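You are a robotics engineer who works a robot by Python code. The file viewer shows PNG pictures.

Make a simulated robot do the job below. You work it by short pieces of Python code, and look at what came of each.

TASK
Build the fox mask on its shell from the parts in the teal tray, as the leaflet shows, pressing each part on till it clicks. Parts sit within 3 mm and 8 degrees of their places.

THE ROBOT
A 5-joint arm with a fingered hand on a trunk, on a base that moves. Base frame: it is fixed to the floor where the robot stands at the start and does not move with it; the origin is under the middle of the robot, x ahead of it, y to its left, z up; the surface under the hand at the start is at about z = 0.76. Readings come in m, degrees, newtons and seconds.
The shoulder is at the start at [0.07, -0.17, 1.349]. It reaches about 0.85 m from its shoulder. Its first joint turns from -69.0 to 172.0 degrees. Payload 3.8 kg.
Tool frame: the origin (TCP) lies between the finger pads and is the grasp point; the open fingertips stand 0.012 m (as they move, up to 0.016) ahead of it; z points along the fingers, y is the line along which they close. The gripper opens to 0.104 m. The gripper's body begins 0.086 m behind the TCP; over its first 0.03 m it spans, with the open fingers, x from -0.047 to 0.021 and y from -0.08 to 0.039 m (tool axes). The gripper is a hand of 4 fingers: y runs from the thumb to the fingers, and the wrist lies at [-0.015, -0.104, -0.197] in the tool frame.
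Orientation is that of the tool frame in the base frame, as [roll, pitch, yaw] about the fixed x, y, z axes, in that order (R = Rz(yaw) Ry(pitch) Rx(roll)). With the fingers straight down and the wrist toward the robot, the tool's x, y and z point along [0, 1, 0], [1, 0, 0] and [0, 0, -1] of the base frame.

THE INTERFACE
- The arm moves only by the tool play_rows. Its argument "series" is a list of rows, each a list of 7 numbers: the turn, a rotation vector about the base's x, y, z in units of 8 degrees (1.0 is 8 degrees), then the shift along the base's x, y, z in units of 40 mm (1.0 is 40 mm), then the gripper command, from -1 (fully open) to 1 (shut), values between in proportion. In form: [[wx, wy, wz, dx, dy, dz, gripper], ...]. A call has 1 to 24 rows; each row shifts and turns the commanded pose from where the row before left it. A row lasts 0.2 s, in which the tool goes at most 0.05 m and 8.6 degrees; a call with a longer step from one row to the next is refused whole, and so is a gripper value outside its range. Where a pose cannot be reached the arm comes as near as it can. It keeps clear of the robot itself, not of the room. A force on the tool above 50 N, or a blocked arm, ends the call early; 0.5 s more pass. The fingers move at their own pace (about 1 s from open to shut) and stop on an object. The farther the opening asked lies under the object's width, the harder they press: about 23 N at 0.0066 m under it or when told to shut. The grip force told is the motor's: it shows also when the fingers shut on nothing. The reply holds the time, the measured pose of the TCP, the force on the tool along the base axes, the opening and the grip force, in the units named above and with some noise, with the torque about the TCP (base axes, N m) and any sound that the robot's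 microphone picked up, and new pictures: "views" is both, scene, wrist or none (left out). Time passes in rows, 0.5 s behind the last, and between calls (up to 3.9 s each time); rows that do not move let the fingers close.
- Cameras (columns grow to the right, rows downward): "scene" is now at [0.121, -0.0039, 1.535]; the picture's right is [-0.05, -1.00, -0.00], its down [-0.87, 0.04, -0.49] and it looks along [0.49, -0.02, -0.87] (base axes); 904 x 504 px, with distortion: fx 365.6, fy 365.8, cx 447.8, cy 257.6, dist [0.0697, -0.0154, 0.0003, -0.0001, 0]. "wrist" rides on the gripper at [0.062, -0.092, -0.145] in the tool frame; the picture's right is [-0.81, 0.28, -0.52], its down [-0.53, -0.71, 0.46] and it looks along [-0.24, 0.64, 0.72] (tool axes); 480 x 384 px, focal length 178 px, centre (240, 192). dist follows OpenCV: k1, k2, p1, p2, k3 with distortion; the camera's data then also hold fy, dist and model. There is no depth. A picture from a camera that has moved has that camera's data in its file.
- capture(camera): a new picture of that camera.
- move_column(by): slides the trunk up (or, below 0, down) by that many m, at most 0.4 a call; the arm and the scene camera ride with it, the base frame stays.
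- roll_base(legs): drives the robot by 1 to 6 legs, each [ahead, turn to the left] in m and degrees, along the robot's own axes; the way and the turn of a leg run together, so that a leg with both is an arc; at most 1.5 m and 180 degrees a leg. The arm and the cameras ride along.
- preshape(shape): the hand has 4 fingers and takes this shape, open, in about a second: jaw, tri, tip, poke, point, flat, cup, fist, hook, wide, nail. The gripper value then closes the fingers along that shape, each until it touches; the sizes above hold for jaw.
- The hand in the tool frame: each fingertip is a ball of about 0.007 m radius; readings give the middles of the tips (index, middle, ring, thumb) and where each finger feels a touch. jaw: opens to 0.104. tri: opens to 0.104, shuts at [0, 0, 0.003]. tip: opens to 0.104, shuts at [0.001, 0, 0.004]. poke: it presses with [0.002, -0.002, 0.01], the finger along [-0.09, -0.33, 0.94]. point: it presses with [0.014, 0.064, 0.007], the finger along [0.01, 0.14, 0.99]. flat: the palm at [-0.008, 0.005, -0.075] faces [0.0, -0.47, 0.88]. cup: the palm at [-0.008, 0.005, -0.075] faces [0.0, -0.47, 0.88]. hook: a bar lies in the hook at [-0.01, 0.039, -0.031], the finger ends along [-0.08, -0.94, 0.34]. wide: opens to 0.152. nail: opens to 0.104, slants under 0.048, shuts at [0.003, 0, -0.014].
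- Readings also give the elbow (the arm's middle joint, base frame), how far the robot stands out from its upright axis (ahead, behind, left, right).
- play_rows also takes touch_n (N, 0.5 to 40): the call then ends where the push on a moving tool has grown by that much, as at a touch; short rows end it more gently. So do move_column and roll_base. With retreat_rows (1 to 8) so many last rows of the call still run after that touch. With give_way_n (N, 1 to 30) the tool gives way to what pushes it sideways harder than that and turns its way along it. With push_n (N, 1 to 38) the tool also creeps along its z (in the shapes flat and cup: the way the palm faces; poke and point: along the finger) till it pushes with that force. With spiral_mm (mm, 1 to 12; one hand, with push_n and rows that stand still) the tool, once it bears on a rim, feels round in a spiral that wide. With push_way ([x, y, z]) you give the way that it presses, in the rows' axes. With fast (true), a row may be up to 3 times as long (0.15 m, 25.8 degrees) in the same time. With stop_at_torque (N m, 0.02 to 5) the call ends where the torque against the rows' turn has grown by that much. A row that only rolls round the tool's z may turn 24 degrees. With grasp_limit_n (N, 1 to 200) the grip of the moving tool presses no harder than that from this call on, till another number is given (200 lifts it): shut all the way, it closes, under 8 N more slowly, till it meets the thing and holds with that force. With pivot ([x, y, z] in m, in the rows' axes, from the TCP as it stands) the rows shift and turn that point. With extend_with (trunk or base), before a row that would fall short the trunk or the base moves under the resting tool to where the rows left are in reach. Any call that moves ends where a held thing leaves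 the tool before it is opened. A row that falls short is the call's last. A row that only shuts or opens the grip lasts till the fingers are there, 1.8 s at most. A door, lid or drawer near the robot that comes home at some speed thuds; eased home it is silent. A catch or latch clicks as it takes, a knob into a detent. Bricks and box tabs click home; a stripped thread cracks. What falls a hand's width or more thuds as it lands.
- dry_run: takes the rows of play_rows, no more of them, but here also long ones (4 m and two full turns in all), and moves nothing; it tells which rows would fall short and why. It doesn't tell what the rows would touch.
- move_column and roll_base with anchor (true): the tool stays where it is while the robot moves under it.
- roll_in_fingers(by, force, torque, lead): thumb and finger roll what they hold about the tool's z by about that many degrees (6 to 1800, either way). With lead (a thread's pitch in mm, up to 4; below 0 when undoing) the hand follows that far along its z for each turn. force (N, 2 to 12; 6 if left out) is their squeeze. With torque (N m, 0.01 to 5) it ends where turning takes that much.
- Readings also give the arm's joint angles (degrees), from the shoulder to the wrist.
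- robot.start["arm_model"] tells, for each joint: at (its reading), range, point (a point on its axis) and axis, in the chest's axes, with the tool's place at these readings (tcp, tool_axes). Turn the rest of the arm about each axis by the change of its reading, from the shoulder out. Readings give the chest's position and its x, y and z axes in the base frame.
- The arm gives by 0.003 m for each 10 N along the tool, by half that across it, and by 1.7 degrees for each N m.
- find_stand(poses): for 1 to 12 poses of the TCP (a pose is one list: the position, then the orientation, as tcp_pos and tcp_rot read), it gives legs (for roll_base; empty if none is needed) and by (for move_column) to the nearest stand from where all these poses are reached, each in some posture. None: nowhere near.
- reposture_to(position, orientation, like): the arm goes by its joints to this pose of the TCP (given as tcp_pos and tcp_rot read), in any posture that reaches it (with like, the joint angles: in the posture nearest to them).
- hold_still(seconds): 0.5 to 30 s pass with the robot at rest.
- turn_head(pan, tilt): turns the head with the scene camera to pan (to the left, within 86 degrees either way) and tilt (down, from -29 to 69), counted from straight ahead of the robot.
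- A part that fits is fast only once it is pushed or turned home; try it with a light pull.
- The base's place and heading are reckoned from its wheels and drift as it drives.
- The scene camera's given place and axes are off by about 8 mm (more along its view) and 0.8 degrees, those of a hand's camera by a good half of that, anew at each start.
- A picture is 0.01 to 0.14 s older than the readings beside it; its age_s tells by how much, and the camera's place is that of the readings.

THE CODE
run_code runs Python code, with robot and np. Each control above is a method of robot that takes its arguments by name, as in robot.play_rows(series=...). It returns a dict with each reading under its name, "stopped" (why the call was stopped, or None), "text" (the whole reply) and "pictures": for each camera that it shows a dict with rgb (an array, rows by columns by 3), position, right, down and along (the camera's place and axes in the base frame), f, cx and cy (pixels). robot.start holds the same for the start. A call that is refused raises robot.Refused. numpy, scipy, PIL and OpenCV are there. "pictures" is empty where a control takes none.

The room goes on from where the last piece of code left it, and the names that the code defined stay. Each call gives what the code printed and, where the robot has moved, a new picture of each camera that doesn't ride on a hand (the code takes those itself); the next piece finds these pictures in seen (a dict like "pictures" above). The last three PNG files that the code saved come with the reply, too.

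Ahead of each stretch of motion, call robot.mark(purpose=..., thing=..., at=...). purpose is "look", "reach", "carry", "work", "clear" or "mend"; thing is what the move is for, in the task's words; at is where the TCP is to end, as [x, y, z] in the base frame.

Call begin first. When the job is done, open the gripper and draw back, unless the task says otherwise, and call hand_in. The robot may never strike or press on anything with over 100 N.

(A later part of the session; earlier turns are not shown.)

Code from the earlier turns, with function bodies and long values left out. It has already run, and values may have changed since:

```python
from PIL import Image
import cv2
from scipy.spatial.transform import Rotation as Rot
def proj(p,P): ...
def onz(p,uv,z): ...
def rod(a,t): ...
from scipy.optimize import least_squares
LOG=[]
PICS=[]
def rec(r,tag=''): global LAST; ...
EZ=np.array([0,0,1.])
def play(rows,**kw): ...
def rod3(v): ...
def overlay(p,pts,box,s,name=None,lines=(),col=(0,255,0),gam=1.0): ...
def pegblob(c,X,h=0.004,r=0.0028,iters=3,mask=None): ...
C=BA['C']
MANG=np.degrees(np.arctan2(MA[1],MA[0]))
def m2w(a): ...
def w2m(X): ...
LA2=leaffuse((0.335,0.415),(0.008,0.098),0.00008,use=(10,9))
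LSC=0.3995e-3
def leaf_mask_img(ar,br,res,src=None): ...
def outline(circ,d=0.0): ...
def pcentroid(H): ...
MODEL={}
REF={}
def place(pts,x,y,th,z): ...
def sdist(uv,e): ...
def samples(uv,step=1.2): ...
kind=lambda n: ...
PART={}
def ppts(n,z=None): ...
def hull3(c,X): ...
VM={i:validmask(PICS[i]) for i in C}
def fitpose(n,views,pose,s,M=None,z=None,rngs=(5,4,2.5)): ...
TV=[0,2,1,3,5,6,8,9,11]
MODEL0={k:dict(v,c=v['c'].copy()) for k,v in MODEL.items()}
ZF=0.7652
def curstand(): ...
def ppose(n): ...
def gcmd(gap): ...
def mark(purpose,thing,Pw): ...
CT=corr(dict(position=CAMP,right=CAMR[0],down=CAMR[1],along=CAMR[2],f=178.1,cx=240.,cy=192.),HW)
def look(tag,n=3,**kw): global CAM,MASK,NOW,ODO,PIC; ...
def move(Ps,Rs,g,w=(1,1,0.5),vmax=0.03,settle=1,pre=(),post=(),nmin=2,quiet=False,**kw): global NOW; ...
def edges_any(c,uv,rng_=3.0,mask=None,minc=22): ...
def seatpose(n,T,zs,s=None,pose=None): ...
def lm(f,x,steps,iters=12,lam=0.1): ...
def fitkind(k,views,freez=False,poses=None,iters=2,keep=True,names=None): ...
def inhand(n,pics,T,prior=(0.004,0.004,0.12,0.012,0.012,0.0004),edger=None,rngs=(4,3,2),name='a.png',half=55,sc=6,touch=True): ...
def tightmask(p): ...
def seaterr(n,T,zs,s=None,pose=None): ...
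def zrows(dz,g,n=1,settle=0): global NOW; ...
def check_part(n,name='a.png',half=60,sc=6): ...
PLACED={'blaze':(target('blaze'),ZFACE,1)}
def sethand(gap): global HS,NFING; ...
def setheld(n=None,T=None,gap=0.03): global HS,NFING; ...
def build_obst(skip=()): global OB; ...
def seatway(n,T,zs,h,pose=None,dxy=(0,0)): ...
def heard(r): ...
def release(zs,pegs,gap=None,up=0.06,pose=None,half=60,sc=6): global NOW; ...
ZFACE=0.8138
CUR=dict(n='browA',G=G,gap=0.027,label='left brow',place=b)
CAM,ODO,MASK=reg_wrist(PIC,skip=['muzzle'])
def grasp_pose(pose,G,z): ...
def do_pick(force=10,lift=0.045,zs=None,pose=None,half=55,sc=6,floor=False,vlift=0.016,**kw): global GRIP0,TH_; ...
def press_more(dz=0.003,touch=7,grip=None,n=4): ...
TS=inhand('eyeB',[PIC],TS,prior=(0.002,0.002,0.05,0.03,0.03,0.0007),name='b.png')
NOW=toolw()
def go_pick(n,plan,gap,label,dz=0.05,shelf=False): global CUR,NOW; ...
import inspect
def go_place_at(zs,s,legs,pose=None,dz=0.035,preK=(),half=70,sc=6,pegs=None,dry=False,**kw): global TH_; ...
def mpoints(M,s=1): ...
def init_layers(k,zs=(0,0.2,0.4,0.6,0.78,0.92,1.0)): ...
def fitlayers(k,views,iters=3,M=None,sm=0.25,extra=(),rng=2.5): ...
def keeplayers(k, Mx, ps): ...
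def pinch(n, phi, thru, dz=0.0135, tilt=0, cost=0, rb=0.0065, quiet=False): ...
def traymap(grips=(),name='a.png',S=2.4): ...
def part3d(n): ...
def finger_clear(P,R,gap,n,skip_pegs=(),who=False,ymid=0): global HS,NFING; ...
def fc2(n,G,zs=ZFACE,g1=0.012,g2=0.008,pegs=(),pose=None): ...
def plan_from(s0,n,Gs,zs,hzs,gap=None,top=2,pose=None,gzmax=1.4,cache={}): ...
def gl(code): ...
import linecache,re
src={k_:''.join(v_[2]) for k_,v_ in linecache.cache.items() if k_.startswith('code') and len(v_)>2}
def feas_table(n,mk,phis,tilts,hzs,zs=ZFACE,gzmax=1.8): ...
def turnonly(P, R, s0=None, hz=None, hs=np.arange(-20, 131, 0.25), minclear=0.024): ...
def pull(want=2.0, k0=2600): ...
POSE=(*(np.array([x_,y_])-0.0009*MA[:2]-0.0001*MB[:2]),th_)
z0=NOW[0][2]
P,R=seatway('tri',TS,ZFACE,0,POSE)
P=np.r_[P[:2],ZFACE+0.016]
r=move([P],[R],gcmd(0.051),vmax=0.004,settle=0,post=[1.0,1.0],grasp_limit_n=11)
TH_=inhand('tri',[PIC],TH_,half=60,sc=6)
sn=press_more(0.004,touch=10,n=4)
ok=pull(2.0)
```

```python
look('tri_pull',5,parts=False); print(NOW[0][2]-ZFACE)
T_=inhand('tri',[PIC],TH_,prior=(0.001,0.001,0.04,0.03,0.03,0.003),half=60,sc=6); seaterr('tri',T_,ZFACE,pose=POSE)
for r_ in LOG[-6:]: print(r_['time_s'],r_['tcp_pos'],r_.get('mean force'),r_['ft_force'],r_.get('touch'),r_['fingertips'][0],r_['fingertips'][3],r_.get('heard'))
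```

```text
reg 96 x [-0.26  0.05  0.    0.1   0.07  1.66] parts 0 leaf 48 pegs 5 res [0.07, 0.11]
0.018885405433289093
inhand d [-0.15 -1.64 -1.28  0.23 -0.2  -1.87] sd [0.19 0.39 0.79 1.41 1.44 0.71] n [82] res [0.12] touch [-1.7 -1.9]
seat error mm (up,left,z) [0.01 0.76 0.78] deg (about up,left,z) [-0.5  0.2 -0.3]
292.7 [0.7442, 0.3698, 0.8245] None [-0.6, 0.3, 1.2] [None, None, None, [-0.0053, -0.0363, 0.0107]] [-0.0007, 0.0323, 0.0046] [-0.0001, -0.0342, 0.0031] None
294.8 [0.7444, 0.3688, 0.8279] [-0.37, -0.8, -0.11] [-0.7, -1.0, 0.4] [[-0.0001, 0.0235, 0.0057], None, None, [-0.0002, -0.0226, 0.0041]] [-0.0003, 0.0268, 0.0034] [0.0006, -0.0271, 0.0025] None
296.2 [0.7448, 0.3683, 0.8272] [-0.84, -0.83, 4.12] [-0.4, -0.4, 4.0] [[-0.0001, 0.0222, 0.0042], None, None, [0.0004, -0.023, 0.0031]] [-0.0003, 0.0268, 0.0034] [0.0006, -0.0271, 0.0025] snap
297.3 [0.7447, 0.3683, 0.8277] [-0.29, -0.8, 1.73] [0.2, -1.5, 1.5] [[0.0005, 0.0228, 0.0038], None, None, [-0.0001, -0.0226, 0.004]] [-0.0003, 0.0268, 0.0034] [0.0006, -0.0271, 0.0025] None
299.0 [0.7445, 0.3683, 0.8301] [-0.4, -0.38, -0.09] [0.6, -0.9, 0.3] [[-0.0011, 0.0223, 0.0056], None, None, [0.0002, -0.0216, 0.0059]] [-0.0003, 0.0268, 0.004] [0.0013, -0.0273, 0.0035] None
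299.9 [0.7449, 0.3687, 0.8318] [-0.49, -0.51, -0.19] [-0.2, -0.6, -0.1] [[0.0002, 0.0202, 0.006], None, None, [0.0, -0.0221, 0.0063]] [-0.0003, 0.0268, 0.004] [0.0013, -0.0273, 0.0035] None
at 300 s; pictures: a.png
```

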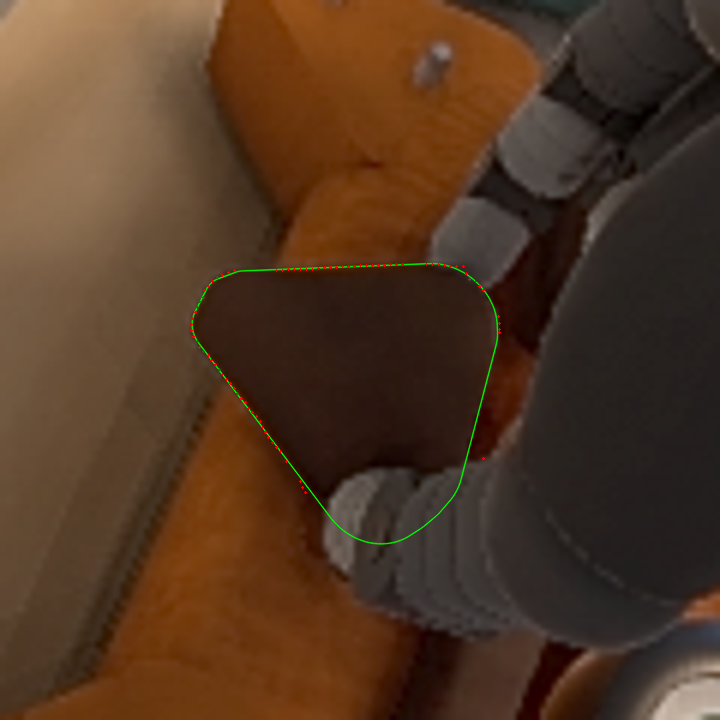

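```python
release(ZFACE,{'triL','triR'},gap=0.052,pose=POSE,up=0.05); print(heard(LAST))
```

```text
open 0.0511 [-0.3, 0.4, -0.1] None 
move res [-1.5  -0.47  4.2 ] reading-plan mm [-0.6  1.  -0.7] F [-0.1, -0.6, -0.1] gap 0.0511 0.0 |  {"joints allow a turn about the tool's z of": [0.0, 0.0]}
reg 97 x [-0.86 -0.02  0.06  0.14  0.01  0.76] parts 0 leaf 71 pegs 8 res [0.07, 0.16]
tri seated off by (up,left) mm [-0.27  0.22] deg -0.2 edges 89
at 303 s; pictures: scene, a.png
```

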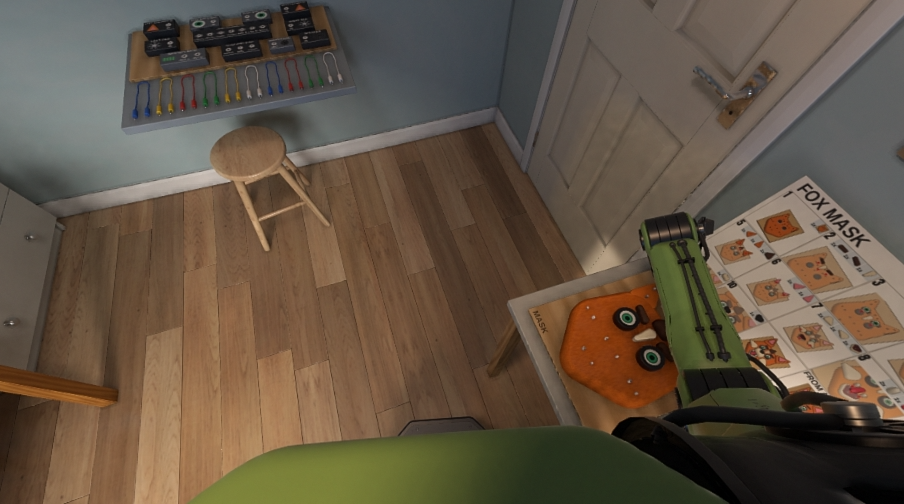

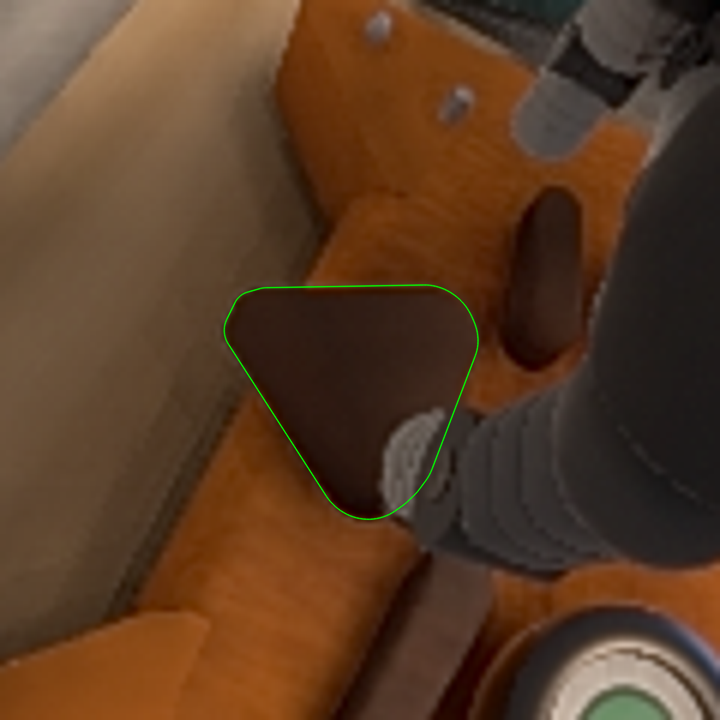

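```python
print(np.mean(list(fitkind('ear',TV,keep=False,iters=1)[3].values())))
Mx,ps=fitlayers('ear',TV,M=init_layers('ear',(0,0.3,0.55,0.72,0.87,0.96,1.0)))
print(MODEL0['ear']['c']*1e3)
```

```text
0.256737691304475
ear h 20.6 err 0.171 21 {'earA': [-0.01, 0.96, -0.03], 'earB': [0.74, -0.08, -0.16]}
  z 0.0 [[58.2, 21.4, 5.9], [-39.4, 14.0, 11.8], [-14.6, -29.0, 14.0]]
  z 6.2 [[57.9, 21.9, 6.2], [-40.1, 13.8, 11.7], [-15.4, -30.6, 13.3]]
  z 11.3 [[57.8, 21.5, 6.3], [-39.3, 13.7, 12.2], [-15.3, -31.1, 12.9]]
  z 14.8 [[56.6, 20.9, 6.6], [-38.5, 13.2, 12.3], [-14.8, -30.4, 13.0]]
  z 17.9 [[54.6, 20.1, 6.8], [-36.0, 12.6, 12.6], [-13.9, -29.6, 12.5]]
  z 19.8 [[52.2, 18.8, 6.6], [-34.2, 11.7, 11.9], [-13.4, -28.9, 11.7]]
  z 20.6 [[50.8, 18.3, 5.7], [-33.0, 11.2, 11.0], [-13.1, -28.3, 10.7]]
[[ 59.3143  20.8185   5.    ]
 [-41.6857  14.3185   9.    ]
 [-14.6857 -36.1815   8.    ]]
at 303 s; pictures: none, as the robot has not moved
```

```python
keeplayers('ear',Mx,ps); print((MODEL['ear']['c']*1e3+np.r_[REF['ear']*1e3,0]).round(1))
for k_ in sorted(src,key=lambda a:int(a[4:])):
    for l_ in src[k_].splitlines():
        if re.search(r'\b(LA2|LSC)\s*=',l_): print(k_,l_[:400])
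print(LA2.shape,LSC)
im=leaf_mask_img((-0.17,0.18),(-0.16,0.16),0.00028); Image.fromarray(im).save('a.png')
```

```text
gauge [ 0.71 -0.67] -0.21 [0.84 0.54]
[[153.2 105.5   6.4]
 [ 56.   97.8  12.2]
 [ 79.9  53.4  13.3]]
code29 LA2=leaffuse((0.335,0.415),(0.008,0.098),0.00008,use=(10,9))
code30 LSC=0.3995e-3
(1125, 1000, 3) 0.0003995
at 303 s; pictures: a.png
```

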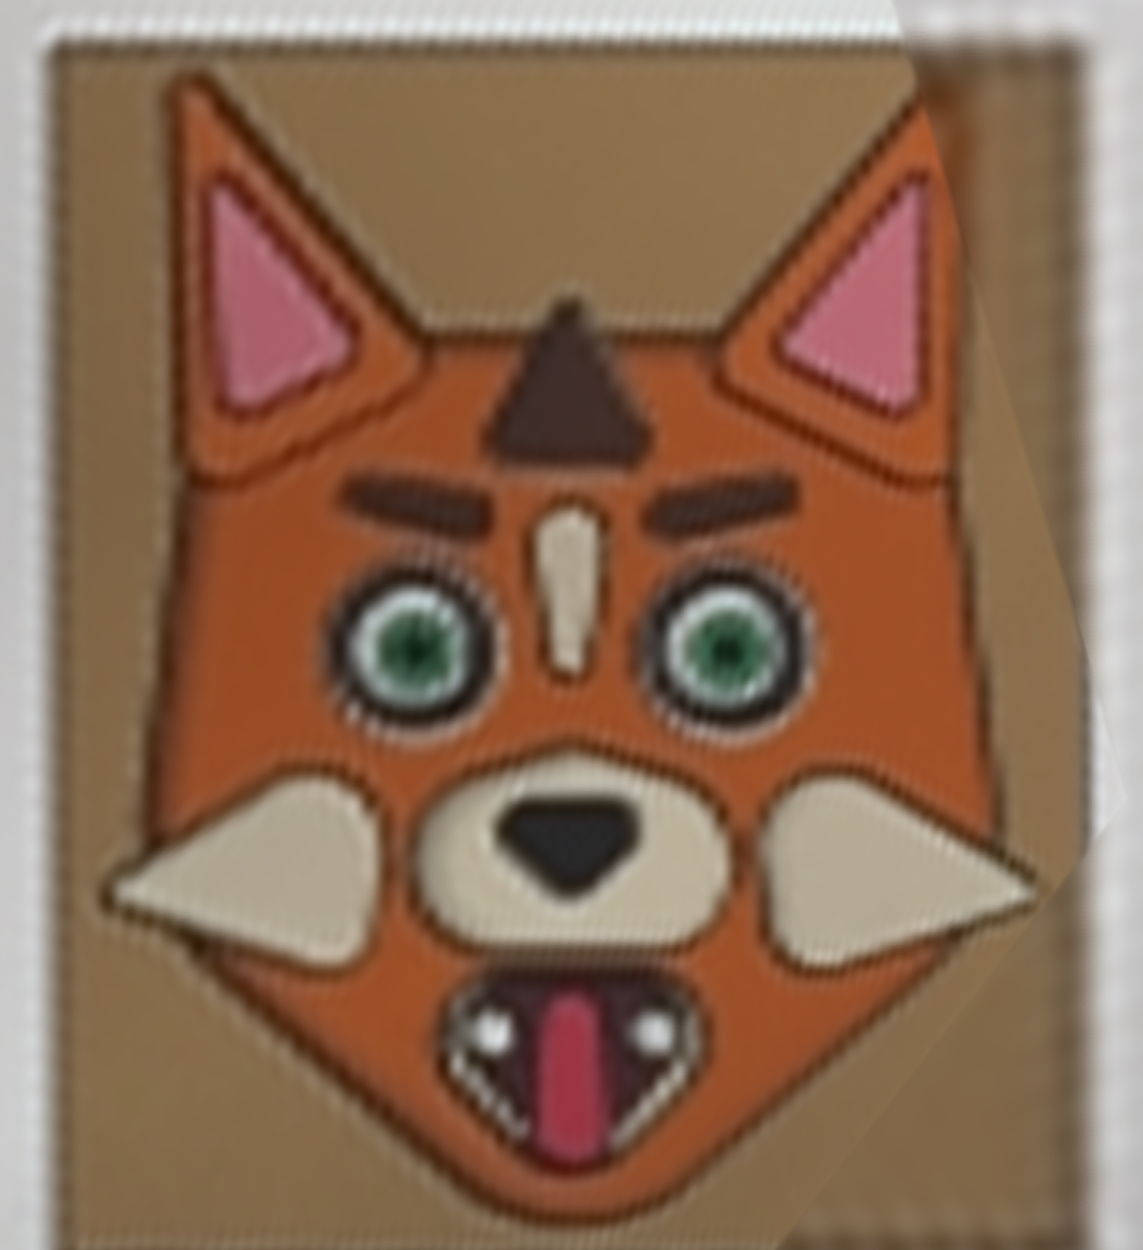

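```python
from scipy.ndimage import map_coordinates as mc_
LG=cv2.GaussianBlur(LA2.astype(np.float32).mean(-1),(0,0),1.2)
def lsample(ab,G=None): return mc_(LG if G is None else G,[554.1-(ab[...,0]+0.0022)/LSC,548.5-ab[...,1]/LSC],order=1)
def leaf_fit(k,s,valid=None,mode='ridge'):
    O=(outline(MODEL[k]['c'])+REF[k])*[1,s]; P0,nn=samples(O*1e3,1.0); P0=P0*1e-3; t=np.arange(-0.004,0.0041,0.0002); c=REF[k]*[1,s]
    if valid is not None: m=valid(P0); P0=P0[m]; nn=nn[m]
    v=lsample(P0[:,None]+nn[:,None]*t[None,:,None]); v=cv2.blur(v.astype(np.float32),(1,5))
    if mode=='ridge':
        j=v.argmin(1); ok=(j>3)&(j<len(t)-4)
    else:
        g=np.gradient(v,axis=1); j=g.argmax(1); ok=(j>3)&(j<len(t)-4)
    d=t[j][ok]*1e3; N=nn[ok]; Q=(P0[ok]-c)*1e3; A=np.c_[N,np.radians(Q[:,0]*N[:,1]-Q[:,1]*N[:,0]),np.ones(len(N))]
    x=least_squares(lambda x:np.r_[A@x-d,x[2]*0.3],np.zeros(4),loss='soft_l1',f_scale=0.3).x; print(k,s,'shift up,left %.2f %.2f  turn %.2f  line offset %.2f  n %d/%d  sd %.2f'%(*x,ok.sum(),len(ok),np.std(A@x-d))); return x
leaf_fit('blaze',1); leaf_fit('tri',1,mode='edge'); [leaf_fit('brow',s,mode='edge') for s in(1,-1)]; [leaf_fit('ring',s,mode='edge') for s in(1,-1)]
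leaf_fit('ear',1); leaf_fit('ear',-1,lambda p:~((p[:,0]>0.1)&(p[:,1]<-0.093)))
[leaf_fit('pink',s) for s in(1,-1)]; [leaf_fit('cheek',s) for s in(1,-1)]; leaf_fit('mouth',1,lambda p:p[:,0]<-0.095); leaf_fit('muzzle',1,lambda p:p[:,0]>-0.085); leaf_fit('nose',1,mode='edge')
for r_ in PLACED: print(r_,(w2m(np.r_[PLACED[r_][0][:2],0])[:2]*1e3).round(1))
```

```text
blaze 1 shift up,left 0.38 0.87  turn 0.80  line offset 1.31  n 112/115  sd 0.66
tri 1 shift up,left 0.49 1.67  turn -0.29  line offset -0.80  n 134/151  sd 1.10
brow 1 shift up,left 0.89 0.31  turn 0.34  line offset 0.38  n 102/102  sd 0.47
brow -1 shift up,left 0.87 0.53  turn -0.59  line offset 0.36  n 102/102  sd 0.61
ring 1 shift up,left 0.91 0.23  turn 0.02  line offset -2.13  n 152/155  sd 0.76
ring -1 shift up,left 0.48 0.31  turn -0.03  line offset -2.35  n 127/155  sd 0.39
ear 1 shift up,left -0.92 0.39  turn -0.01  line offset -1.15  n 302/302  sd 0.40
ear -1 shift up,left -0.55 0.92  turn -0.19  line offset -1.10  n 198/221  sd 0.50
pink 1 shift up,left -0.61 0.66  turn -0.35  line offset 0.82  n 173/173  sd 0.55
pink -1 shift up,left -0.59 1.66  turn 0.99  line offset 0.26  n 166/173  sd 0.46
cheek 1 shift up,left -0.93 -0.93  turn -0.90  line offset 0.91  n 212/212  sd 0.55
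cheek -1 shift up,left -0.84 0.40  turn 1.06  line offset 0.62  n 198/212  sd 0.32
mouth 1 shift up,left 0.10 -0.54  turn 1.29  line offset 0.29  n 137/150  sd 0.94
muzzle 1 shift up,left -1.01 -0.56  turn -0.53  line offset 0.31  n 180/184  sd 0.38
nose 1 shift up,left -0.21 0.74  turn 1.61  line offset 0.83  n 106/106  sd 0.36
blaze [16.4  0. ]
browB [ 37.7 -42.5]
browA [37.6 42. ]
eyeB [-2.4 44. ]
eyeA [ -2.3 -43.8]
ringB [-2.4 44. ]
ringA [ -2.3 -43.8]
tri [66.2 -0.1]
at 303 s; pictures: none, as the robot has not moved
```

```python
SEATFIX=dict(ear=(-0.0015,-0.0003,0),cheek=(-0.0013,-0.0006,-0.8),mouth=(-0.0003,0,0),muzzle=(-0.0013,0,0),pink=(-0.0014,-0.0005,0),nose=(-0.0007,0,0))
def target(n,s=None,z=None):
    k=kind(n); s=s or PART[n]['s']; f=SEATFIX.get(k,(0,0,0)); X=m2w(np.r_[(REF[k]+f[:2])*[1,s],0]); return X[0],X[1],np.radians(MANG+s*f[2])
ce=MODEL['ear']['c']; build_obst(); s0=curstand()
GB=[pinch('earB',ph,p,dz=0.0145,tilt=t,cost=c_) for ph,p,t,c_ in((-88,ce[2,:2]+[0.001,0],12,0),(-86,ce[2,:2]+[0.001,0],16,0),(91,ce[2,:2]+[0.001,0],-15,0),(54,ce[1,:2]+[0.001,-0.0005],0,0.3),(54,ce[1,:2]+[0.001,-0.0005],-10,0.3))]
for G in GB: fc2('earB',G,g1=0.01,pegs=('earR1','earR2'))
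PLB=plan_from(s0,'earB',GB,ZFACE,[1.36,round(s0['hz'],3),1.44],top=5)
GA=[pinch('earA',ph,ce[2,:2]+[da,0],dz=0.015,tilt=t) for ph,da,t in((94,0.002,-16),(97,0.002,-17),(97,0.002,-19),(91,0.002,-14))]
for G in GA: fc2('earA',G,g1=0.006,pegs=('earL1','earL2'))
PLA=plan_from(s0,'earA',GA,ZFACE,[1.36,round(s0['hz'],3),1.44],top=4)
```

```text
earB phi -88 width 71.8 contact angles [-6.  2.] centroid off the line 12.6
earB phi -86 width 72.1 contact angles [-4.  4.] centroid off the line 11.5
earB phi 91 width 71.7 contact angles [-5.  5.] centroid off the line -13.1
earB phi 54 width 75.4 contact angles [-2. -2.] centroid off the line -23.0
earB phi 54 width 75.4 contact angles [-2. -2.] centroid off the line -23.0
    earB -88 12 pick 25.3 earA 5  place -1.1 tri 5
    earB -86 16 pick 23.4 earA 5  place -1.8 tri 5
    earB 91 -15 pick 27.0 cheekA 5  place 2.4 tri 3
    earB 54 0 pick -0.7 cheekA 5  place 22.3 tri 3
    earB 54 -10 pick -1.0 cheekA 5  place 20.0 tri 3
earB 1.27 phi 54 tilt -10 
   pick  u 0.010 v 0.133 h 76 hz 1.41 gz 0.89 gxy 1.00 q [-47.  41.  83. -57. 117.] [[-0.09, 9.01], [-0.16, 9.94]] 
   place u 0.010 v 0.309 h 70 hz 1.41 gz 0.30 gxy 1.25 q [-40.  54.  80. -24.  72.] [[0.18, -6.0]]
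earB 1.36 phi 91 tilt -15 
   pick  u 0.030 v 0.383 h 25 hz 1.41 gz 0.30 gxy 1.02 q [-33.  40.  79. -15.  34.] [[0.0, -32.05]] 
   place u 0.050 v 0.227 h 79 hz 1.41 gz 1.35 gxy 1.58 q [-42.  55.  73.  -2.  49.] [[0.02, 48.01], [-0.17, 5.99]]
earB 1.37 phi 54 tilt 0 
   pick  u 0.010 v 0.349 h 16 hz 1.41 gz 0.39 gxy 0.93 q [-16.  29.  81. -37.  51.] [[-0.04, -41.05]] 
   place u 0.050 v 0.382 h 61 hz 1.41 gz 1.00 gxy 1.38 q [-44.  53.  85. -14.  72.] [[0.06, 18.01], [-0.01, 26.99]]
earB 1.65 phi -86 tilt 16 
   pick  u 0.030 v 0.477 h 13 hz 1.41 gz 1.20 gxy 1.33 q [ 15.  27.  40. -89. 163.] [[0.11, 21.01], [-0.02, -65.06]] 
   place u -0.010 v 0.441 h 49 hz 1.41 gz 1.06 gxy 1.27 q [  3.  32.  64. -93. 149.] [[-0.05, 18.01], [-0.01, 17.99]]
earB 1.98 phi -88 tilt 12 
   pick  u 0.010 v 0.515 h 7 hz 1.36 gz 1.04 gxy 1.59 q [ 22.  29.  42. -96. 154.] [[0.0, 22.49], [0.14, 0.0], [0.0, -72.54]] 
   place u -0.070 v 0.468 h 43 hz 1.36 gz 0.96 gxy 1.61 q [ 15.  35.  57. -95. 136.] [[-0.1, 12.01], [0.0, 23.99]]
earA phi 94 width 71.3 contact angles [-0. -7.] centroid off the line -14.8
earA phi 97 width 71.3 contact angles [-3. -4.] centroid off the line -16.4
earA phi 97 width 71.3 contact angles [-3. -4.] centroid off the line -16.4
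earA phi 91 width 71.5 contact angles [ 3. -6.] centroid off the line -13.2
    earA 94 -16 pick 0.6 tongue 2  place 0.8 tri 5
    earA 97 -17 pick 1.4 tongue 2  place 1.2 tri 5
    earA 97 -19 pick 1.2 tongue 2  place 0.8 tri 5
    earA 91 -14 pick 0.2 tongue 2  place 0.5 tri 5
earA 1.65 phi 91 tilt -14 
   pick  u 0.030 v 0.380 h 34 hz 1.36 gz 1.29 gxy 1.93 q [ 22.  32.  39. -92. 106.] [[0.0, -23.05]] 
   place u 0.050 v 0.443 h 76 hz 1.44 gz 1.32 gxy 1.37 q [-41.  50.  67.   6.  42.] [[0.07, 42.0]]
earA 1.66 phi 97 tilt -17 
   pick  u 0.050 v 0.423 h 31 hz 1.36 gz 1.11 gxy 1.55 q [ 15.  33.  49. -93. 100.] [[0.05, -26.05]] 
   place u 0.050 v 0.409 h 79 hz 1.44 gz 1.32 gxy 1.41 q [-40.  49.  65.   7.  37.] [[-0.01, 48.0]]
earA 1.71 phi 94 tilt -16 
   pick  u 0.050 v 0.413 h 31 hz 1.36 gz 1.08 gxy 1.55 q [ 17.  32.  48. -94. 103.] [[0.0, -14.99], [0.03, -11.06]] 
   place u 0.050 v 0.408 h 79 hz 1.44 gz 1.25 gxy 1.40 q [-40.  50.  66.   5.  40.] [[-0.0, 48.0]]
earA 1.72 phi 97 tilt -19 
   pick  u 0.050 v 0.431 h 31 hz 1.36 gz 1.19 gxy 1.66 q [ 17.  33.  45. -93.  98.] [[0.05, -11.99], [0.01, -14.06]] 
   place u 0.050 v 0.423 h 76 hz 1.44 gz 1.20 gxy 1.36 q [-39.  49.  68.   4.  33.] [[-0.01, 45.0]]
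at 303 s; pictures: none, as the robot has not moved
```

```python
import io,contextlib
def quiet(f,*a,**k):
    with contextlib.redirect_stdout(io.StringIO()): return f(*a,**k)
def spot_table(n,Gs,zs,hzs,s0=None,pose=None):
    for G in Gs:
        sethand(G['w']+0.01); print(n,G['phi'],G['tilt'])
        for nm,ps_,z in(('pick ',ppose(n),ZF),('place',pose or target(n),zs)):
            P,R=grasp_pose(ps_,G,z); print('   ',nm,' | '.join('hz %.2f h %.0f gz %.1f cl %.0f q4 %.0f'%(hz,s['h'],s['gz'],s['cl']*1e3,np.degrees(s['q'][3])) for hz in hzs for s in quiet(turnonly,P,R,s0,hz)))
spot_table('earB',[pinch('earB',ph,ce[2,:2]+[0.001,0],dz=0.0145,tilt=t,quiet=True) for ph,t in((88,-13),(88,-16),(88,-19),(91,-17))],ZFACE,(1.41,1.44,1.47))
spot_table('earA',[pinch('earA',ph,ce[2,:2]+[0.002,0],dz=0.015,tilt=t,quiet=True) for ph,t in((92,-14),(92,-16),(95,-17))],ZFACE,(1.33,1.36,1.38,1.44,1.47))
```

```text
earB 88 -13
    pick  hz 1.41 h 26 gz 0.3 cl 40 q4 -16 | hz 1.44 h 27 gz 0.2 cl 40 q4 -11 | hz 1.47 h 28 gz 0.3 cl 40 q4 -5
    place hz 1.41 h 65 gz 1.9 cl 48 q4 7 | hz 1.44 h 70 gz 1.6 cl 48 q4 12 | hz 1.47 h 74 gz 1.5 cl 48 q4 20
earB 88 -16
    pick  hz 1.41 h 22 gz 0.1 cl 39 q4 -20 | hz 1.44 h 23 gz 0.1 cl 39 q4 -15 | hz 1.47 h 23 gz 0.1 cl 39 q4 -9
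    place hz 1.41 h 64 gz 1.7 cl 47 q4 3 | hz 1.44 h 67 gz 1.4 cl 47 q4 8 | hz 1.47 h 71 gz 1.3 cl 47 q4 15
earB 88 -19
    pick  hz 1.41 h 18 gz 0.1 cl 38 q4 -24 | hz 1.44 h 18 gz 0.1 cl 39 q4 -18 | hz 1.47 h 18 gz 0.0 cl 38 q4 -12
    place hz 1.41 h 62 gz 1.4 cl 46 q4 -1 | hz 1.44 h 65 gz 1.2 cl 46 q4 4 | hz 1.47 h 68 gz 1.1 cl 46 q4 10
earB 91 -17
    pick  hz 1.41 h 23 gz 0.2 cl 40 q4 -18 | hz 1.44 h 24 gz 0.1 cl 40 q4 -13 | hz 1.47 h 24 gz 0.2 cl 40 q4 -7
    place hz 1.41 h 64 gz 1.8 cl 46 q4 5 | hz 1.44 h 68 gz 1.5 cl 47 q4 10 | hz 1.47 h 72 gz 1.4 cl 46 q4 17
earA 92 -14
    pick  hz 1.33 h 32 gz 0.9 cl 37 q4 -99 | hz 1.36 h 34 gz 1.3 cl 37 q4 -91 | hz 1.38 h 36 gz 2.0 cl 37 q4 -84
    place hz 1.33 h 70 gz 3.8 cl 35 q4 -5 | hz 1.36 h 74 gz 2.5 cl 35 q4 -2 | hz 1.38 h 77 gz 2.1 cl 35 q4 1 | hz 1.44 h 85 gz 1.5 cl 35 q4 12 | hz 1.47 h 90 gz 1.7 cl 35 q4 21
earA 92 -16
    pick  hz 1.33 h 32 gz 1.0 cl 31 q4 -99 | hz 1.36 h 35 gz 1.5 cl 31 q4 -90 | hz 1.38 h 38 gz 3.2 cl 31 q4 -82
    place hz 1.33 h 70 gz 3.5 cl 35 q4 -8 | hz 1.36 h 74 gz 2.3 cl 35 q4 -5 | hz 1.38 h 76 gz 1.8 cl 35 q4 -2 | hz 1.44 h 83 gz 1.3 cl 35 q4 8 | hz 1.47 h 88 gz 1.4 cl 35 q4 17
earA 95 -17
    pick  hz 1.33 h 33 gz 1.0 cl 33 q4 -98 | hz 1.36 h 36 gz 1.5 cl 33 q4 -90 | hz 1.38 h 38 gz 2.9 cl 33 q4 -82
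    place hz 1.33 h 70 gz 3.5 cl 35 q4 -6 | hz 1.36 h 74 gz 2.3 cl 35 q4 -3 | hz 1.38 h 76 gz 1.9 cl 35 q4 -0 | hz 1.44 h 83 gz 1.4 cl 35 q4 10 | hz 1.47 h 88 gz 1.5 cl 35 q4 19
at 303 s; pictures: none, as the robot has not moved
```

```python
def spot_plan(n,G,zs,hz1,hz2,s0=None,pose=None,j1=0,j2=0):
    s0=s0 or curstand(); sethand(G['w']+0.01); a=turnonly(*grasp_pose(ppose(n),G,ZF),s0,hz1)[j1]; b=turnonly(*grasp_pose(pose or target(n),G,zs),s0,hz2)[j2]
    return (0,G,a,b,[[0,a['h']-s0['h']]] if abs(a['h']-s0['h'])>0.3 else [],[[0,b['h']-a['h']]])
WROT=(1,1,0.5); G=pinch('earB',89,ce[2,:2]+[0.001,0],dz=0.0148,tilt=-16)
go_pick('earB',spot_plan('earB',G,ZFACE,1.44,1.44),0.084,'right ear',dz=0.05); check_part('earB',half=80,sc=5)
```

```text
earB phi 89 width 71.5 contact angles [-3.  3.] centroid off the line -14.2
turn only: u 0.028 v 0.380 h 24 hz 1.44 gz 0.12 gxy 0.00 q [-26.  34.  71. -14.  27.] clear 0.04
turn only: u 0.028 v 0.380 h 68 hz 1.44 gz 1.46 gxy 0.00 q [-42.  49.  67.   9.  36.] clear 0.047
carry q [-16.  40.  90. -76.  96.] sweep 0.045 knots 1 1 len [56. 61.] legs [[0.0, -33.55]] | u 0.028 v 0.380 h 24 hz 1.44 gz 0.12 gxy 0.00 q [-26.  34.  71. -14.  27.]
column 0.029 
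err mm [-0.5 -0.2  2.8] deg [-0.32  0.33 -0.05] dq [ 0.6 -0.3 -0.1 -0.6 -0.7] rows 13 
scene reg n 128 e 0.06 shift mm 0.6 2.2 deg 0.40 | stand u 0.029 v 0.382 h 23.7
residual at the target [0.03 0.05 0.08]
err mm [-1.2 -0.4  1.2] deg [ 0.22  0.12 -0.11] dq [-0.2  0.1  0.2  0.1  0.5] rows 13 
reg 99 x [ 1.08 -0.01  0.05 -0.08 -0.08 -0.53] parts 6 leaf 53 pegs 0 res [0.31, 0.05]
pose in this picture vs model mm,deg [-0.46  0.53 -0.04] err 0.13 150
pose in this picture vs model mm,deg [-0.46  0.53 -0.04] err 0.13 150
at 313 s; pictures: scene, a.png
```

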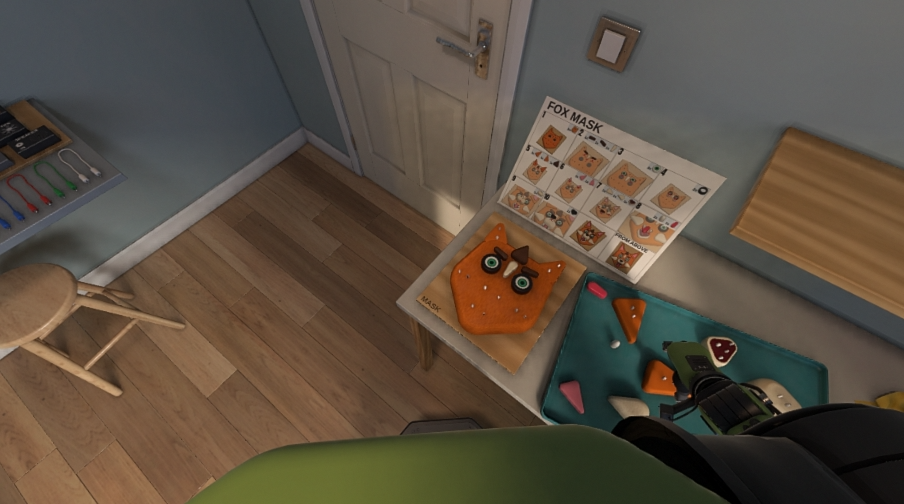

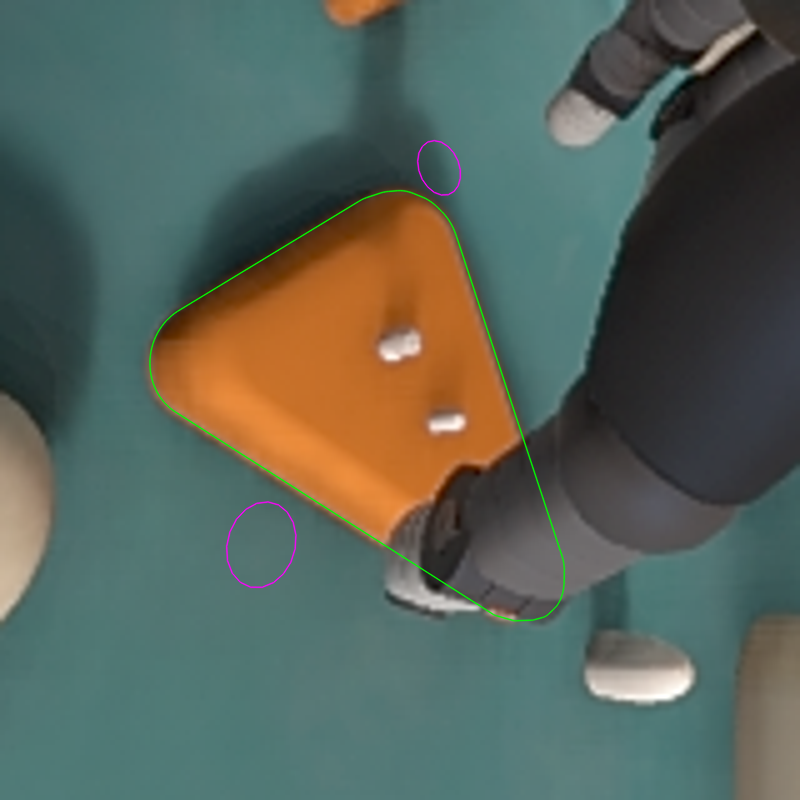

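```python
Mx,ps=fitlayers('ear',TV); keeplayers('ear',Mx,ps); print((MODEL['ear']['c']*1e3+np.r_[REF['ear']*1e3,0]).round(1)); ce=MODEL['ear']['c']
```

```text
ear h 20.1 err 0.171 23 {'earA': [-0.3, -0.03, 0.41], 'earB': [-0.02, -0.22, -0.38]}
  z 0.0 [[59.0, 20.1, 5.8], [-38.5, 13.3, 12.3], [-14.5, -30.0, 13.7]]
  z 6.0 [[58.8, 20.8, 6.0], [-39.1, 13.3, 12.0], [-15.4, -30.6, 13.9]]
  z 11.1 [[58.7, 20.5, 6.0], [-38.7, 13.4, 12.2], [-15.3, -31.5, 13.1]]
  z 14.5 [[57.5, 19.6, 6.6], [-38.1, 13.1, 12.3], [-14.9, -31.7, 12.5]]
  z 17.5 [[55.5, 18.9, 6.8], [-36.0, 12.2, 12.3], [-14.0, -30.8, 12.2]]
  z 19.3 [[53.8, 18.0, 6.7], [-33.7, 11.4, 12.4], [-13.4, -29.9, 11.7]]
  z 20.1 [[52.6, 17.3, 6.1], [-32.5, 10.7, 11.9], [-13.1, -29.7, 10.9]]
gauge [0.24 0.11] 0.42 [0.88 0.61]
[[153.2 105.6   6.5]
 [ 56.1  97.7  12.4]
 [ 79.8  54.   13.8]]
at 313 s; pictures: none, as the robot has not moved
```

```python
def topart(n,X,pose=None,z=None):
    x,y,th=pose or ppose(n); d=(np.array(X)-[x,y,ZF if z is None else z])@rod(EZ,th); return d*[1,PART[n]['s'],1]
def frompart(n,L,pose=None,z=None): return place(np.atleast_2d(L)*[1,PART[n]['s'],1],*(pose or ppose(n)),ZF if z is None else z)[0]
def fit_toppeg(names,L0,blob=pegblob,views=None,**kw):
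    L=np.array(L0,float)
    for it in range(2):
        ob=[]
        for n in names:
            for i in views or TV:
                if n in PICS[i].get('gone',()) or n in PICS[i].get('moved',()): continue
                X=frompart(n,L); b=blob(dict(C[i],rgb=PICS[i]['rgb']),X,mask=VM[i],**kw)
                if b is not None and b[2]<0.15 and 0.25<b[1]<1.6 and np.linalg.norm(b[0]-proj(C[i],X))<3: ob.append((n,i,b[0]))
        s=least_squares(lambda l:np.r_[np.concatenate([proj(C[i],frompart(n,l*1e-3))-u for n,i,u in ob]),(l[2]-L0[2]*1e3)*0.1],L*1e3,loss='soft_l1',f_scale=0.3); L=s.x*1e-3
    print((L*1e3).round(2),len(ob),'res %.2f'%np.median(np.abs(s.fun))); return L
u0=proj(CAM,ppts('earB').mean(0)).astype(int)-80; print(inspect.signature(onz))
EARPEG=[fit_toppeg(['earA','earB'],topart('earB',np.ravel(onz(CAM,u0+(np.array(u)+0.5)/5-0.5,ZF+0.0243)))) for u in((399,345),(446,422))]
print([(L[:2]+REF['ear'])*1e3 for L in EARPEG],'mid',(np.mean(EARPEG,0)[:2]+REF['ear'])*1e3,'pink centroid',(pcentroid(outline(MODEL['pink']['c']))+REF['pink'])*1e3)
```

```text
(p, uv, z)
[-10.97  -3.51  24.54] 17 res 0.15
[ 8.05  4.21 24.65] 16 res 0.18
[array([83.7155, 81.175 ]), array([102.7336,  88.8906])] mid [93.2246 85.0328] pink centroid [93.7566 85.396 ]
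at 313 s; pictures: none, as the robot has not moved
```

```python
CUR['G']=pinch('earB',89,ce[2,:2]+[0.001,0],dz=0.0148,tilt=-16)
x,e,E=fitpose('earB',[PIC['id']],ppose('earB'),-1,rngs=(3,2.5)); print((x-ppose('earB'))*[1e3,1e3,57.3]); KEEP=ppose('earB'); PART['earB'].update(x=x[0],y=x[1],th=x[2])
do_pick(12,lift=0.04,zs=ZFACE,vlift=0.008,half=85,sc=4,prior=(0.004,0.004,0.12,0.012,0.03,0.0004))
```

```text
earB phi 89 width 71.5 contact angles [-3.  3.] centroid off the line -14.3
[-0.3511  0.1834 -0.1094]
move res [0.02 0.04 0.06] reading-plan mm [ 0.7 -0.6  0.1] F [0.6, 0.2, -0.1] gap 0.084 0.1 |  {"joints allow a turn about the tool's z of": [0.0, 0.0]}
grip 0.0648 11.8 [-0.1, 0.1, 1.1] [[-0.0007, 0.0354, 0.0051], None, None, [0.001, -0.0346, 0.0046]] 
reg 100 x [-0.46 -0.36  0.09 -0.04 -0.25 -1.52] parts 5 leaf 35 pegs 0 res [0.32, 0.07]
tool above floor mm [14.6 15.2 14.8]
move res [0.11 0.25 0.87] reading-plan mm [ 0.1 -1.6 -0.9] F [-0.4, -0.1, -0.5] gap 0.0653 12.0 |  {'touch': [[0.0013, 0.0364, 0.0052], None, None, [-0.0006, -0.0339, 0.0038]], "joints allow a turn about the tool's z of": [0.0, 0.0]}
reg 101 x [-0.53  0.52 -0.13 -0.04 -0.12 -1.12] parts 5 leaf 48 pegs 0 res [0.25, 0.05]
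inhand d [ 0.28 -0.18  0.43 -0.38  0.78 -0.36] sd [0.16 0.15 0.14 0.31 0.25 0.25] n [191, 191] res [0.17, 0.25] touch [ 0.7 -0.9]
part in tool mm [-10.   -9.1  18.8]
at 319 s; pictures: scene, a.png
```

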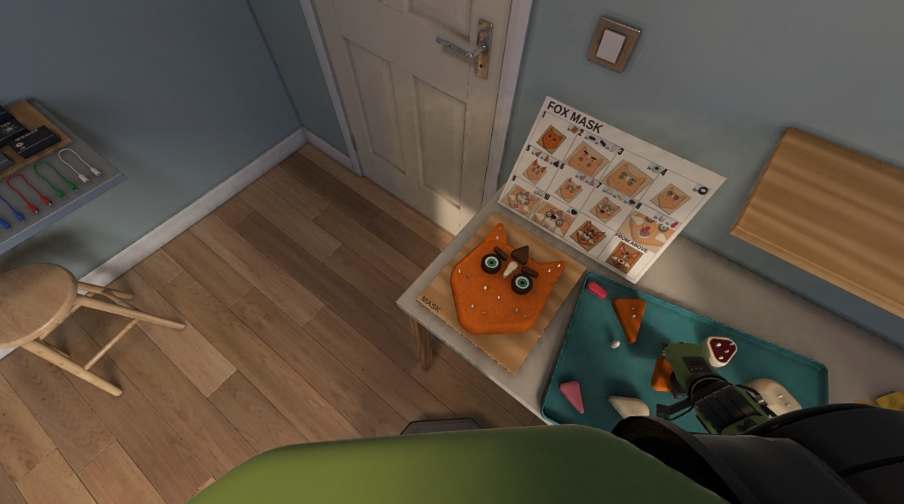

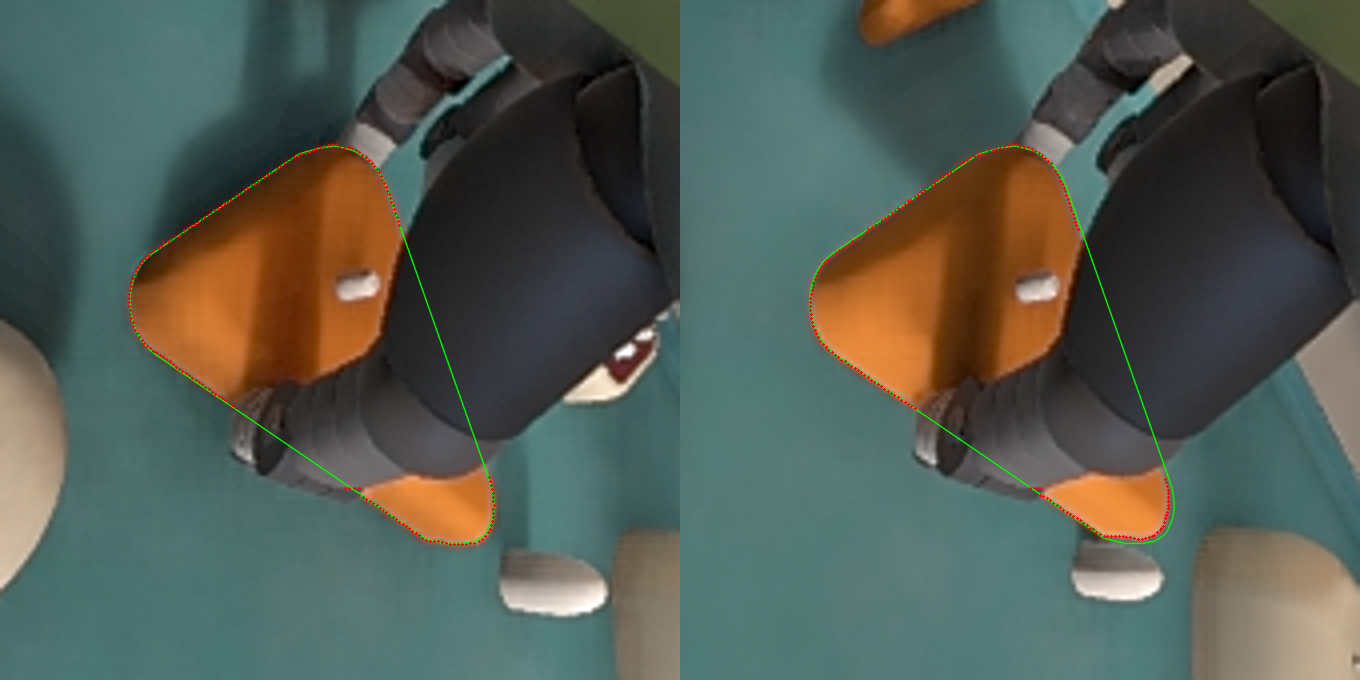

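```python
PR=(0.002,0.002,0.04,0.02,0.06,0.0006)
T1=inhand('earB',[PICS[100]],TH_,prior=PR,name=None); T2=inhand('earB',[PICS[101]],TH_,prior=PR,name=None)
look('earB_lift2',4); T3=inhand('earB',[PIC],TH_,prior=PR,half=85,sc=4); print(PIC['state']['time_s'],PICS[101]['state']['time_s'])
print(Rot.from_matrix(T2[0]@T1[0].T).as_rotvec(degrees=True),Rot.from_matrix(T3[0]@T1[0].T).as_rotvec(degrees=True))
```

```text
inhand d [ 0.22  0.32 -0.5   0.19 -0.52 -0.3 ] sd [0.17 0.16 0.12 0.3  0.24 0.26] n [190] res [0.09] touch [-0.  -0.2]
inhand d [ 0.13  0.09  0.83 -0.24  1.29 -0.54] sd [0.18 0.16 0.12 0.29 0.23 0.27] n [186] res [0.1] touch [ 1.1 -1.1]
reg 102 x [ 0.    0.01 -0.   -0.04 -0.12 -1.11] parts 5 leaf 48 pegs 0 res [0.25, 0.05]
inhand d [ 0.12  0.08  0.84 -0.25  1.3  -0.53] sd [0.18 0.16 0.12 0.29 0.23 0.27] n [186] res [0.1] touch [ 1.1 -1.1]
319.0 319.0
[ 0.0319  1.8239 -1.3848] [ 0.0392  1.8303 -1.3911]
at 319 s; pictures: a.png
```

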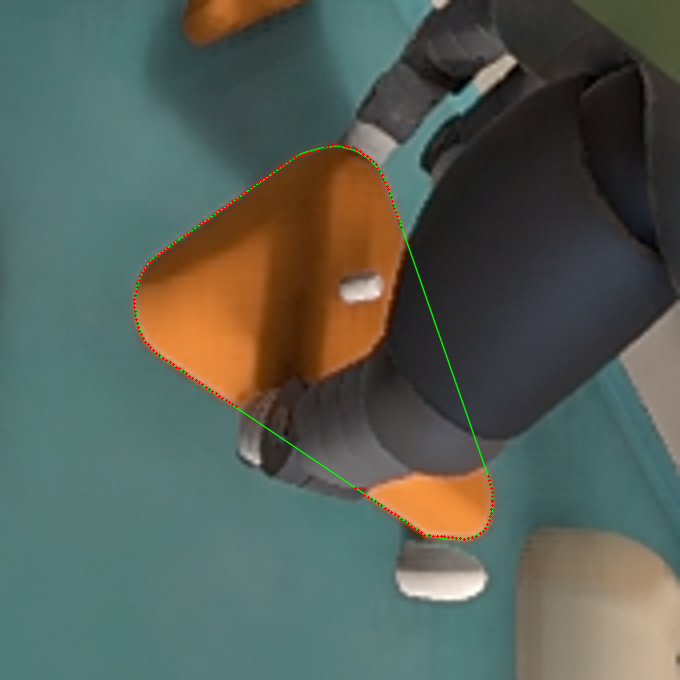

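```python
TOPPEG={'ear':EARPEG}
def inhand(n,pics,T,prior=(0.004,0.004,0.12,0.012,0.012,0.0004),edger=None,rngs=(4,3,2),name='a.png',half=55,sc=6,touch=True,minc=22):
    M=MODEL[kind(n)]; s=PART[n]['s']; pts=mpoints(M,s); O=outline(M['c'])*[1,s]*1e3; R0,t0=T; x=np.zeros(6); up=R0[:,2]; ex=np.cross(np.array([0,1.,0]),up); ex/=np.linalg.norm(ex); ey=np.cross(up,ex); piv=np.array([0,0,0.004])
    def Tx(x): dR=rod3(x[2]*up+x[3]*ex+x[4]*ey); return dR@R0,dR@(t0-piv)+piv+x[0]*ex+x[1]*ey+x[5]*up
    def X(x,p=pts): R,t=Tx(x); return p@R.T+t
    tc=[np.array([p['state']['touch'][0],p['state']['touch'][3]]) for p in pics if p['state'].get('touch') and p['state']['touch'][0] and p['state']['touch'][3]]
    tc=np.mean(tc,0) if tc and touch else None
    def tdist(x): R,t=Tx(x); return sdist(O,((tc-t)@R)[:,:2]*1e3)
    cams=[dict(CT,rgb=p['rgb']) for p in pics]; ms=[tightmask(p) for p in pics]; LP=[np.array(L)*[1,s,1] for L in TOPPEG.get(kind(n),[])]
    for rg in rngs:
        E=[(edger(c,proj(CT,X(x)),rg,m) if edger else edges_any(c,proj(CT,X(x)),rg,m,minc)) for c,m in zip(cams,ms)]; Ea=np.vstack(E); PG=[]
        for c,m in zip(cams,ms):
            R,t=Tx(x); cl=dict(c,position=(np.array(CT['position'])-t)@R,**{k:np.array(CT[k])@R for k in('right','down','along')})
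            for L in LP:
                b=(pegblob if kind(n)!='mouth' else pegblob_bright)(cl,L,mask=cv2.dilate(m,np.ones((7,7))))
                if b is not None and b[2]<0.15 and 0.3<b[1]<1.5 and np.linalg.norm(b[0]-proj(cl,L))<rg+2: PG.append(np.r_[L,b[0]])
        PG=np.array(PG).reshape(-1,5)
        def f(x):
            r=sdist(proj(CT,X(x)),Ea)/0.35; r=np.sign(r)*np.sqrt(np.log1p(r*r))*0.7/np.sqrt(len(pics))
            return np.r_[r,x/prior,[] if tc is None else np.diff(tdist(x))/1.2,(proj(CT,X(x,PG[:,:3]))-PG[:,3:]).ravel()/0.35 if len(PG) else []]
        x,r,sd=lm(f,x,[1e-4,1e-4,.003,.003,.003,1e-4])
    k=[1e3,1e3,57.3,57.3,57.3,1e3]
    print('inhand d',(x*k).round(2),'sd',(sd*k).round(2),'n',[len(e) for e in E],'res',[round(float(np.median(np.abs(sdist(proj(CT,X(x)),e)))),2) for e in E if len(e)],'touch',None if tc is None else tdist(x).round(1),'pegs',(proj(CT,X(x,PG[:,:3]))-PG[:,3:]).round(1).tolist() if len(PG) else 0)
    if name:
        u=proj(CT,X(x)).mean(0).astype(int); box=(u[0]-half,u[1]-half,u[0]+half,u[1]+half); ims=[]
        for c,e in zip(cams,E):
            im=overlay(c,[X(x,L) for L in LP],box,sc,lines=[hull3(CT,X(x))],gam=0.7)
            for a in e: cv2.circle(im,tuple(np.round((a-box[:2]+.5)*sc-.5).astype(int).tolist()),1,(255,0,0),-1)
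            ims.append(im)
        Image.fromarray(np.hstack(ims)).save(name)
    return Tx(x)
TH_=inhand('earB',[PIC],T3,prior=PR,name=None)
# expect a little more dip on the way, and choose the heading for that
setheld('earB',TH_,LAST['finger_gap']); s0=curstand()
for ex_ in(0,2,4):
    dR=rod3(np.radians(ex_)*np.array([0,1.,0])); Te=(dR@TH_[0],dR@(TH_[1]-[0,0,.004])+[0,0,.004]); turnonly(*seatpose('earB',Te,ZFACE))
```

```text
inhand d [ 0.08  0.07 -0.03  0.05 -0.08 -0.13] sd [0.19 0.16 0.12 0.29 0.23 0.27] n [187] res [0.1] touch [ 1.  -1.1] pegs 0
turn only: u 0.029 v 0.381 h 64 hz 1.44 gz 1.31 gxy 0.00 q [-40.  49.  70.   6.  32.] clear 0.048
turn only: u 0.029 v 0.381 h 63 hz 1.44 gz 1.17 gxy 0.00 q [-39.  48.  72.   3.  29.] clear 0.047
turn only: u 0.029 v 0.381 h 62 hz 1.44 gz 1.04 gxy 0.00 q [-37.  47.  73.   1.  25.] clear 0.047
at 319 s; pictures: none, as the robot has not moved
```

```python
go_place_at(ZFACE,dict(s0,h=63.0),[[0,63.0-s0['h']]],dz=0.04,half=90,sc=5,name=None)
TH_=inhand('earB',[PIC],TH_,prior=(0.003,0.003,0.06,0.015,0.12,0.0006),half=85,sc=5,minc=16); seaterr('earB',TH_,ZFACE)
```

```text
residual seat [ 0.4  -1.04 -1.64] hover [-0.71  1.49  6.24] [-47.  58.  78.   6.  37.]
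carry q [-47.  58.  78.   6.  37.] sweep 0.028 knots 6 0 len [37.  0.] legs [[0.0, 39.27]] | u 0.029 v 0.381 h 63 hz 1.44 gz 0.00 gxy 0.00 q [-39.  48.  71.   4.  31.]
first leg {'table': 0.021, 'shell': 0.223, 'parts': 0.03, 'shelf': 0.131, 'leaf': 0.178, 'wall': 0.337}
err mm [-1.4  0.4 -0.7] deg [-0.2   0.23  0.16] dq [-0.3 -0.1  0.3 -0.4 -0.1] rows 7 
scene reg n 78 e 0.06 shift mm -1.2 -0.5 deg -0.52 | stand u 0.028 v 0.381 h 62.7
residual at the target [ 0.48 -1.26 -1.98]
reg 104 x [-0.2   1.17 -0.06 -0.04 -0.02  0.02] parts 0 leaf 22 pegs 7 res [0.07, 0.14]
inhand d [-0.16  0.28 -0.65  0.22  0.66 -0.48] sd [0.17 0.16 0.13 0.28 0.22 0.24] n [158] res [0.16] touch [ 0.5 -1.2] pegs 0
seat error mm (up,left,z) [-1.5  -2.61 40.17] deg (about up,left,z) [-1.3  1.7  5.3]
inhand d [ 0.17  0.12 -0.03  0.15 -0.08 -0.19] sd [0.19 0.16 0.13 0.3  0.24 0.27] n [178] res [0.15] touch [ 0.4 -1.1] pegs 0
seat error mm (up,left,z) [-1.33 -2.45 39.97] deg (about up,left,z) [-1.1  1.6  5.2]
at 324 s; pictures: scene, b.png, a.png
```

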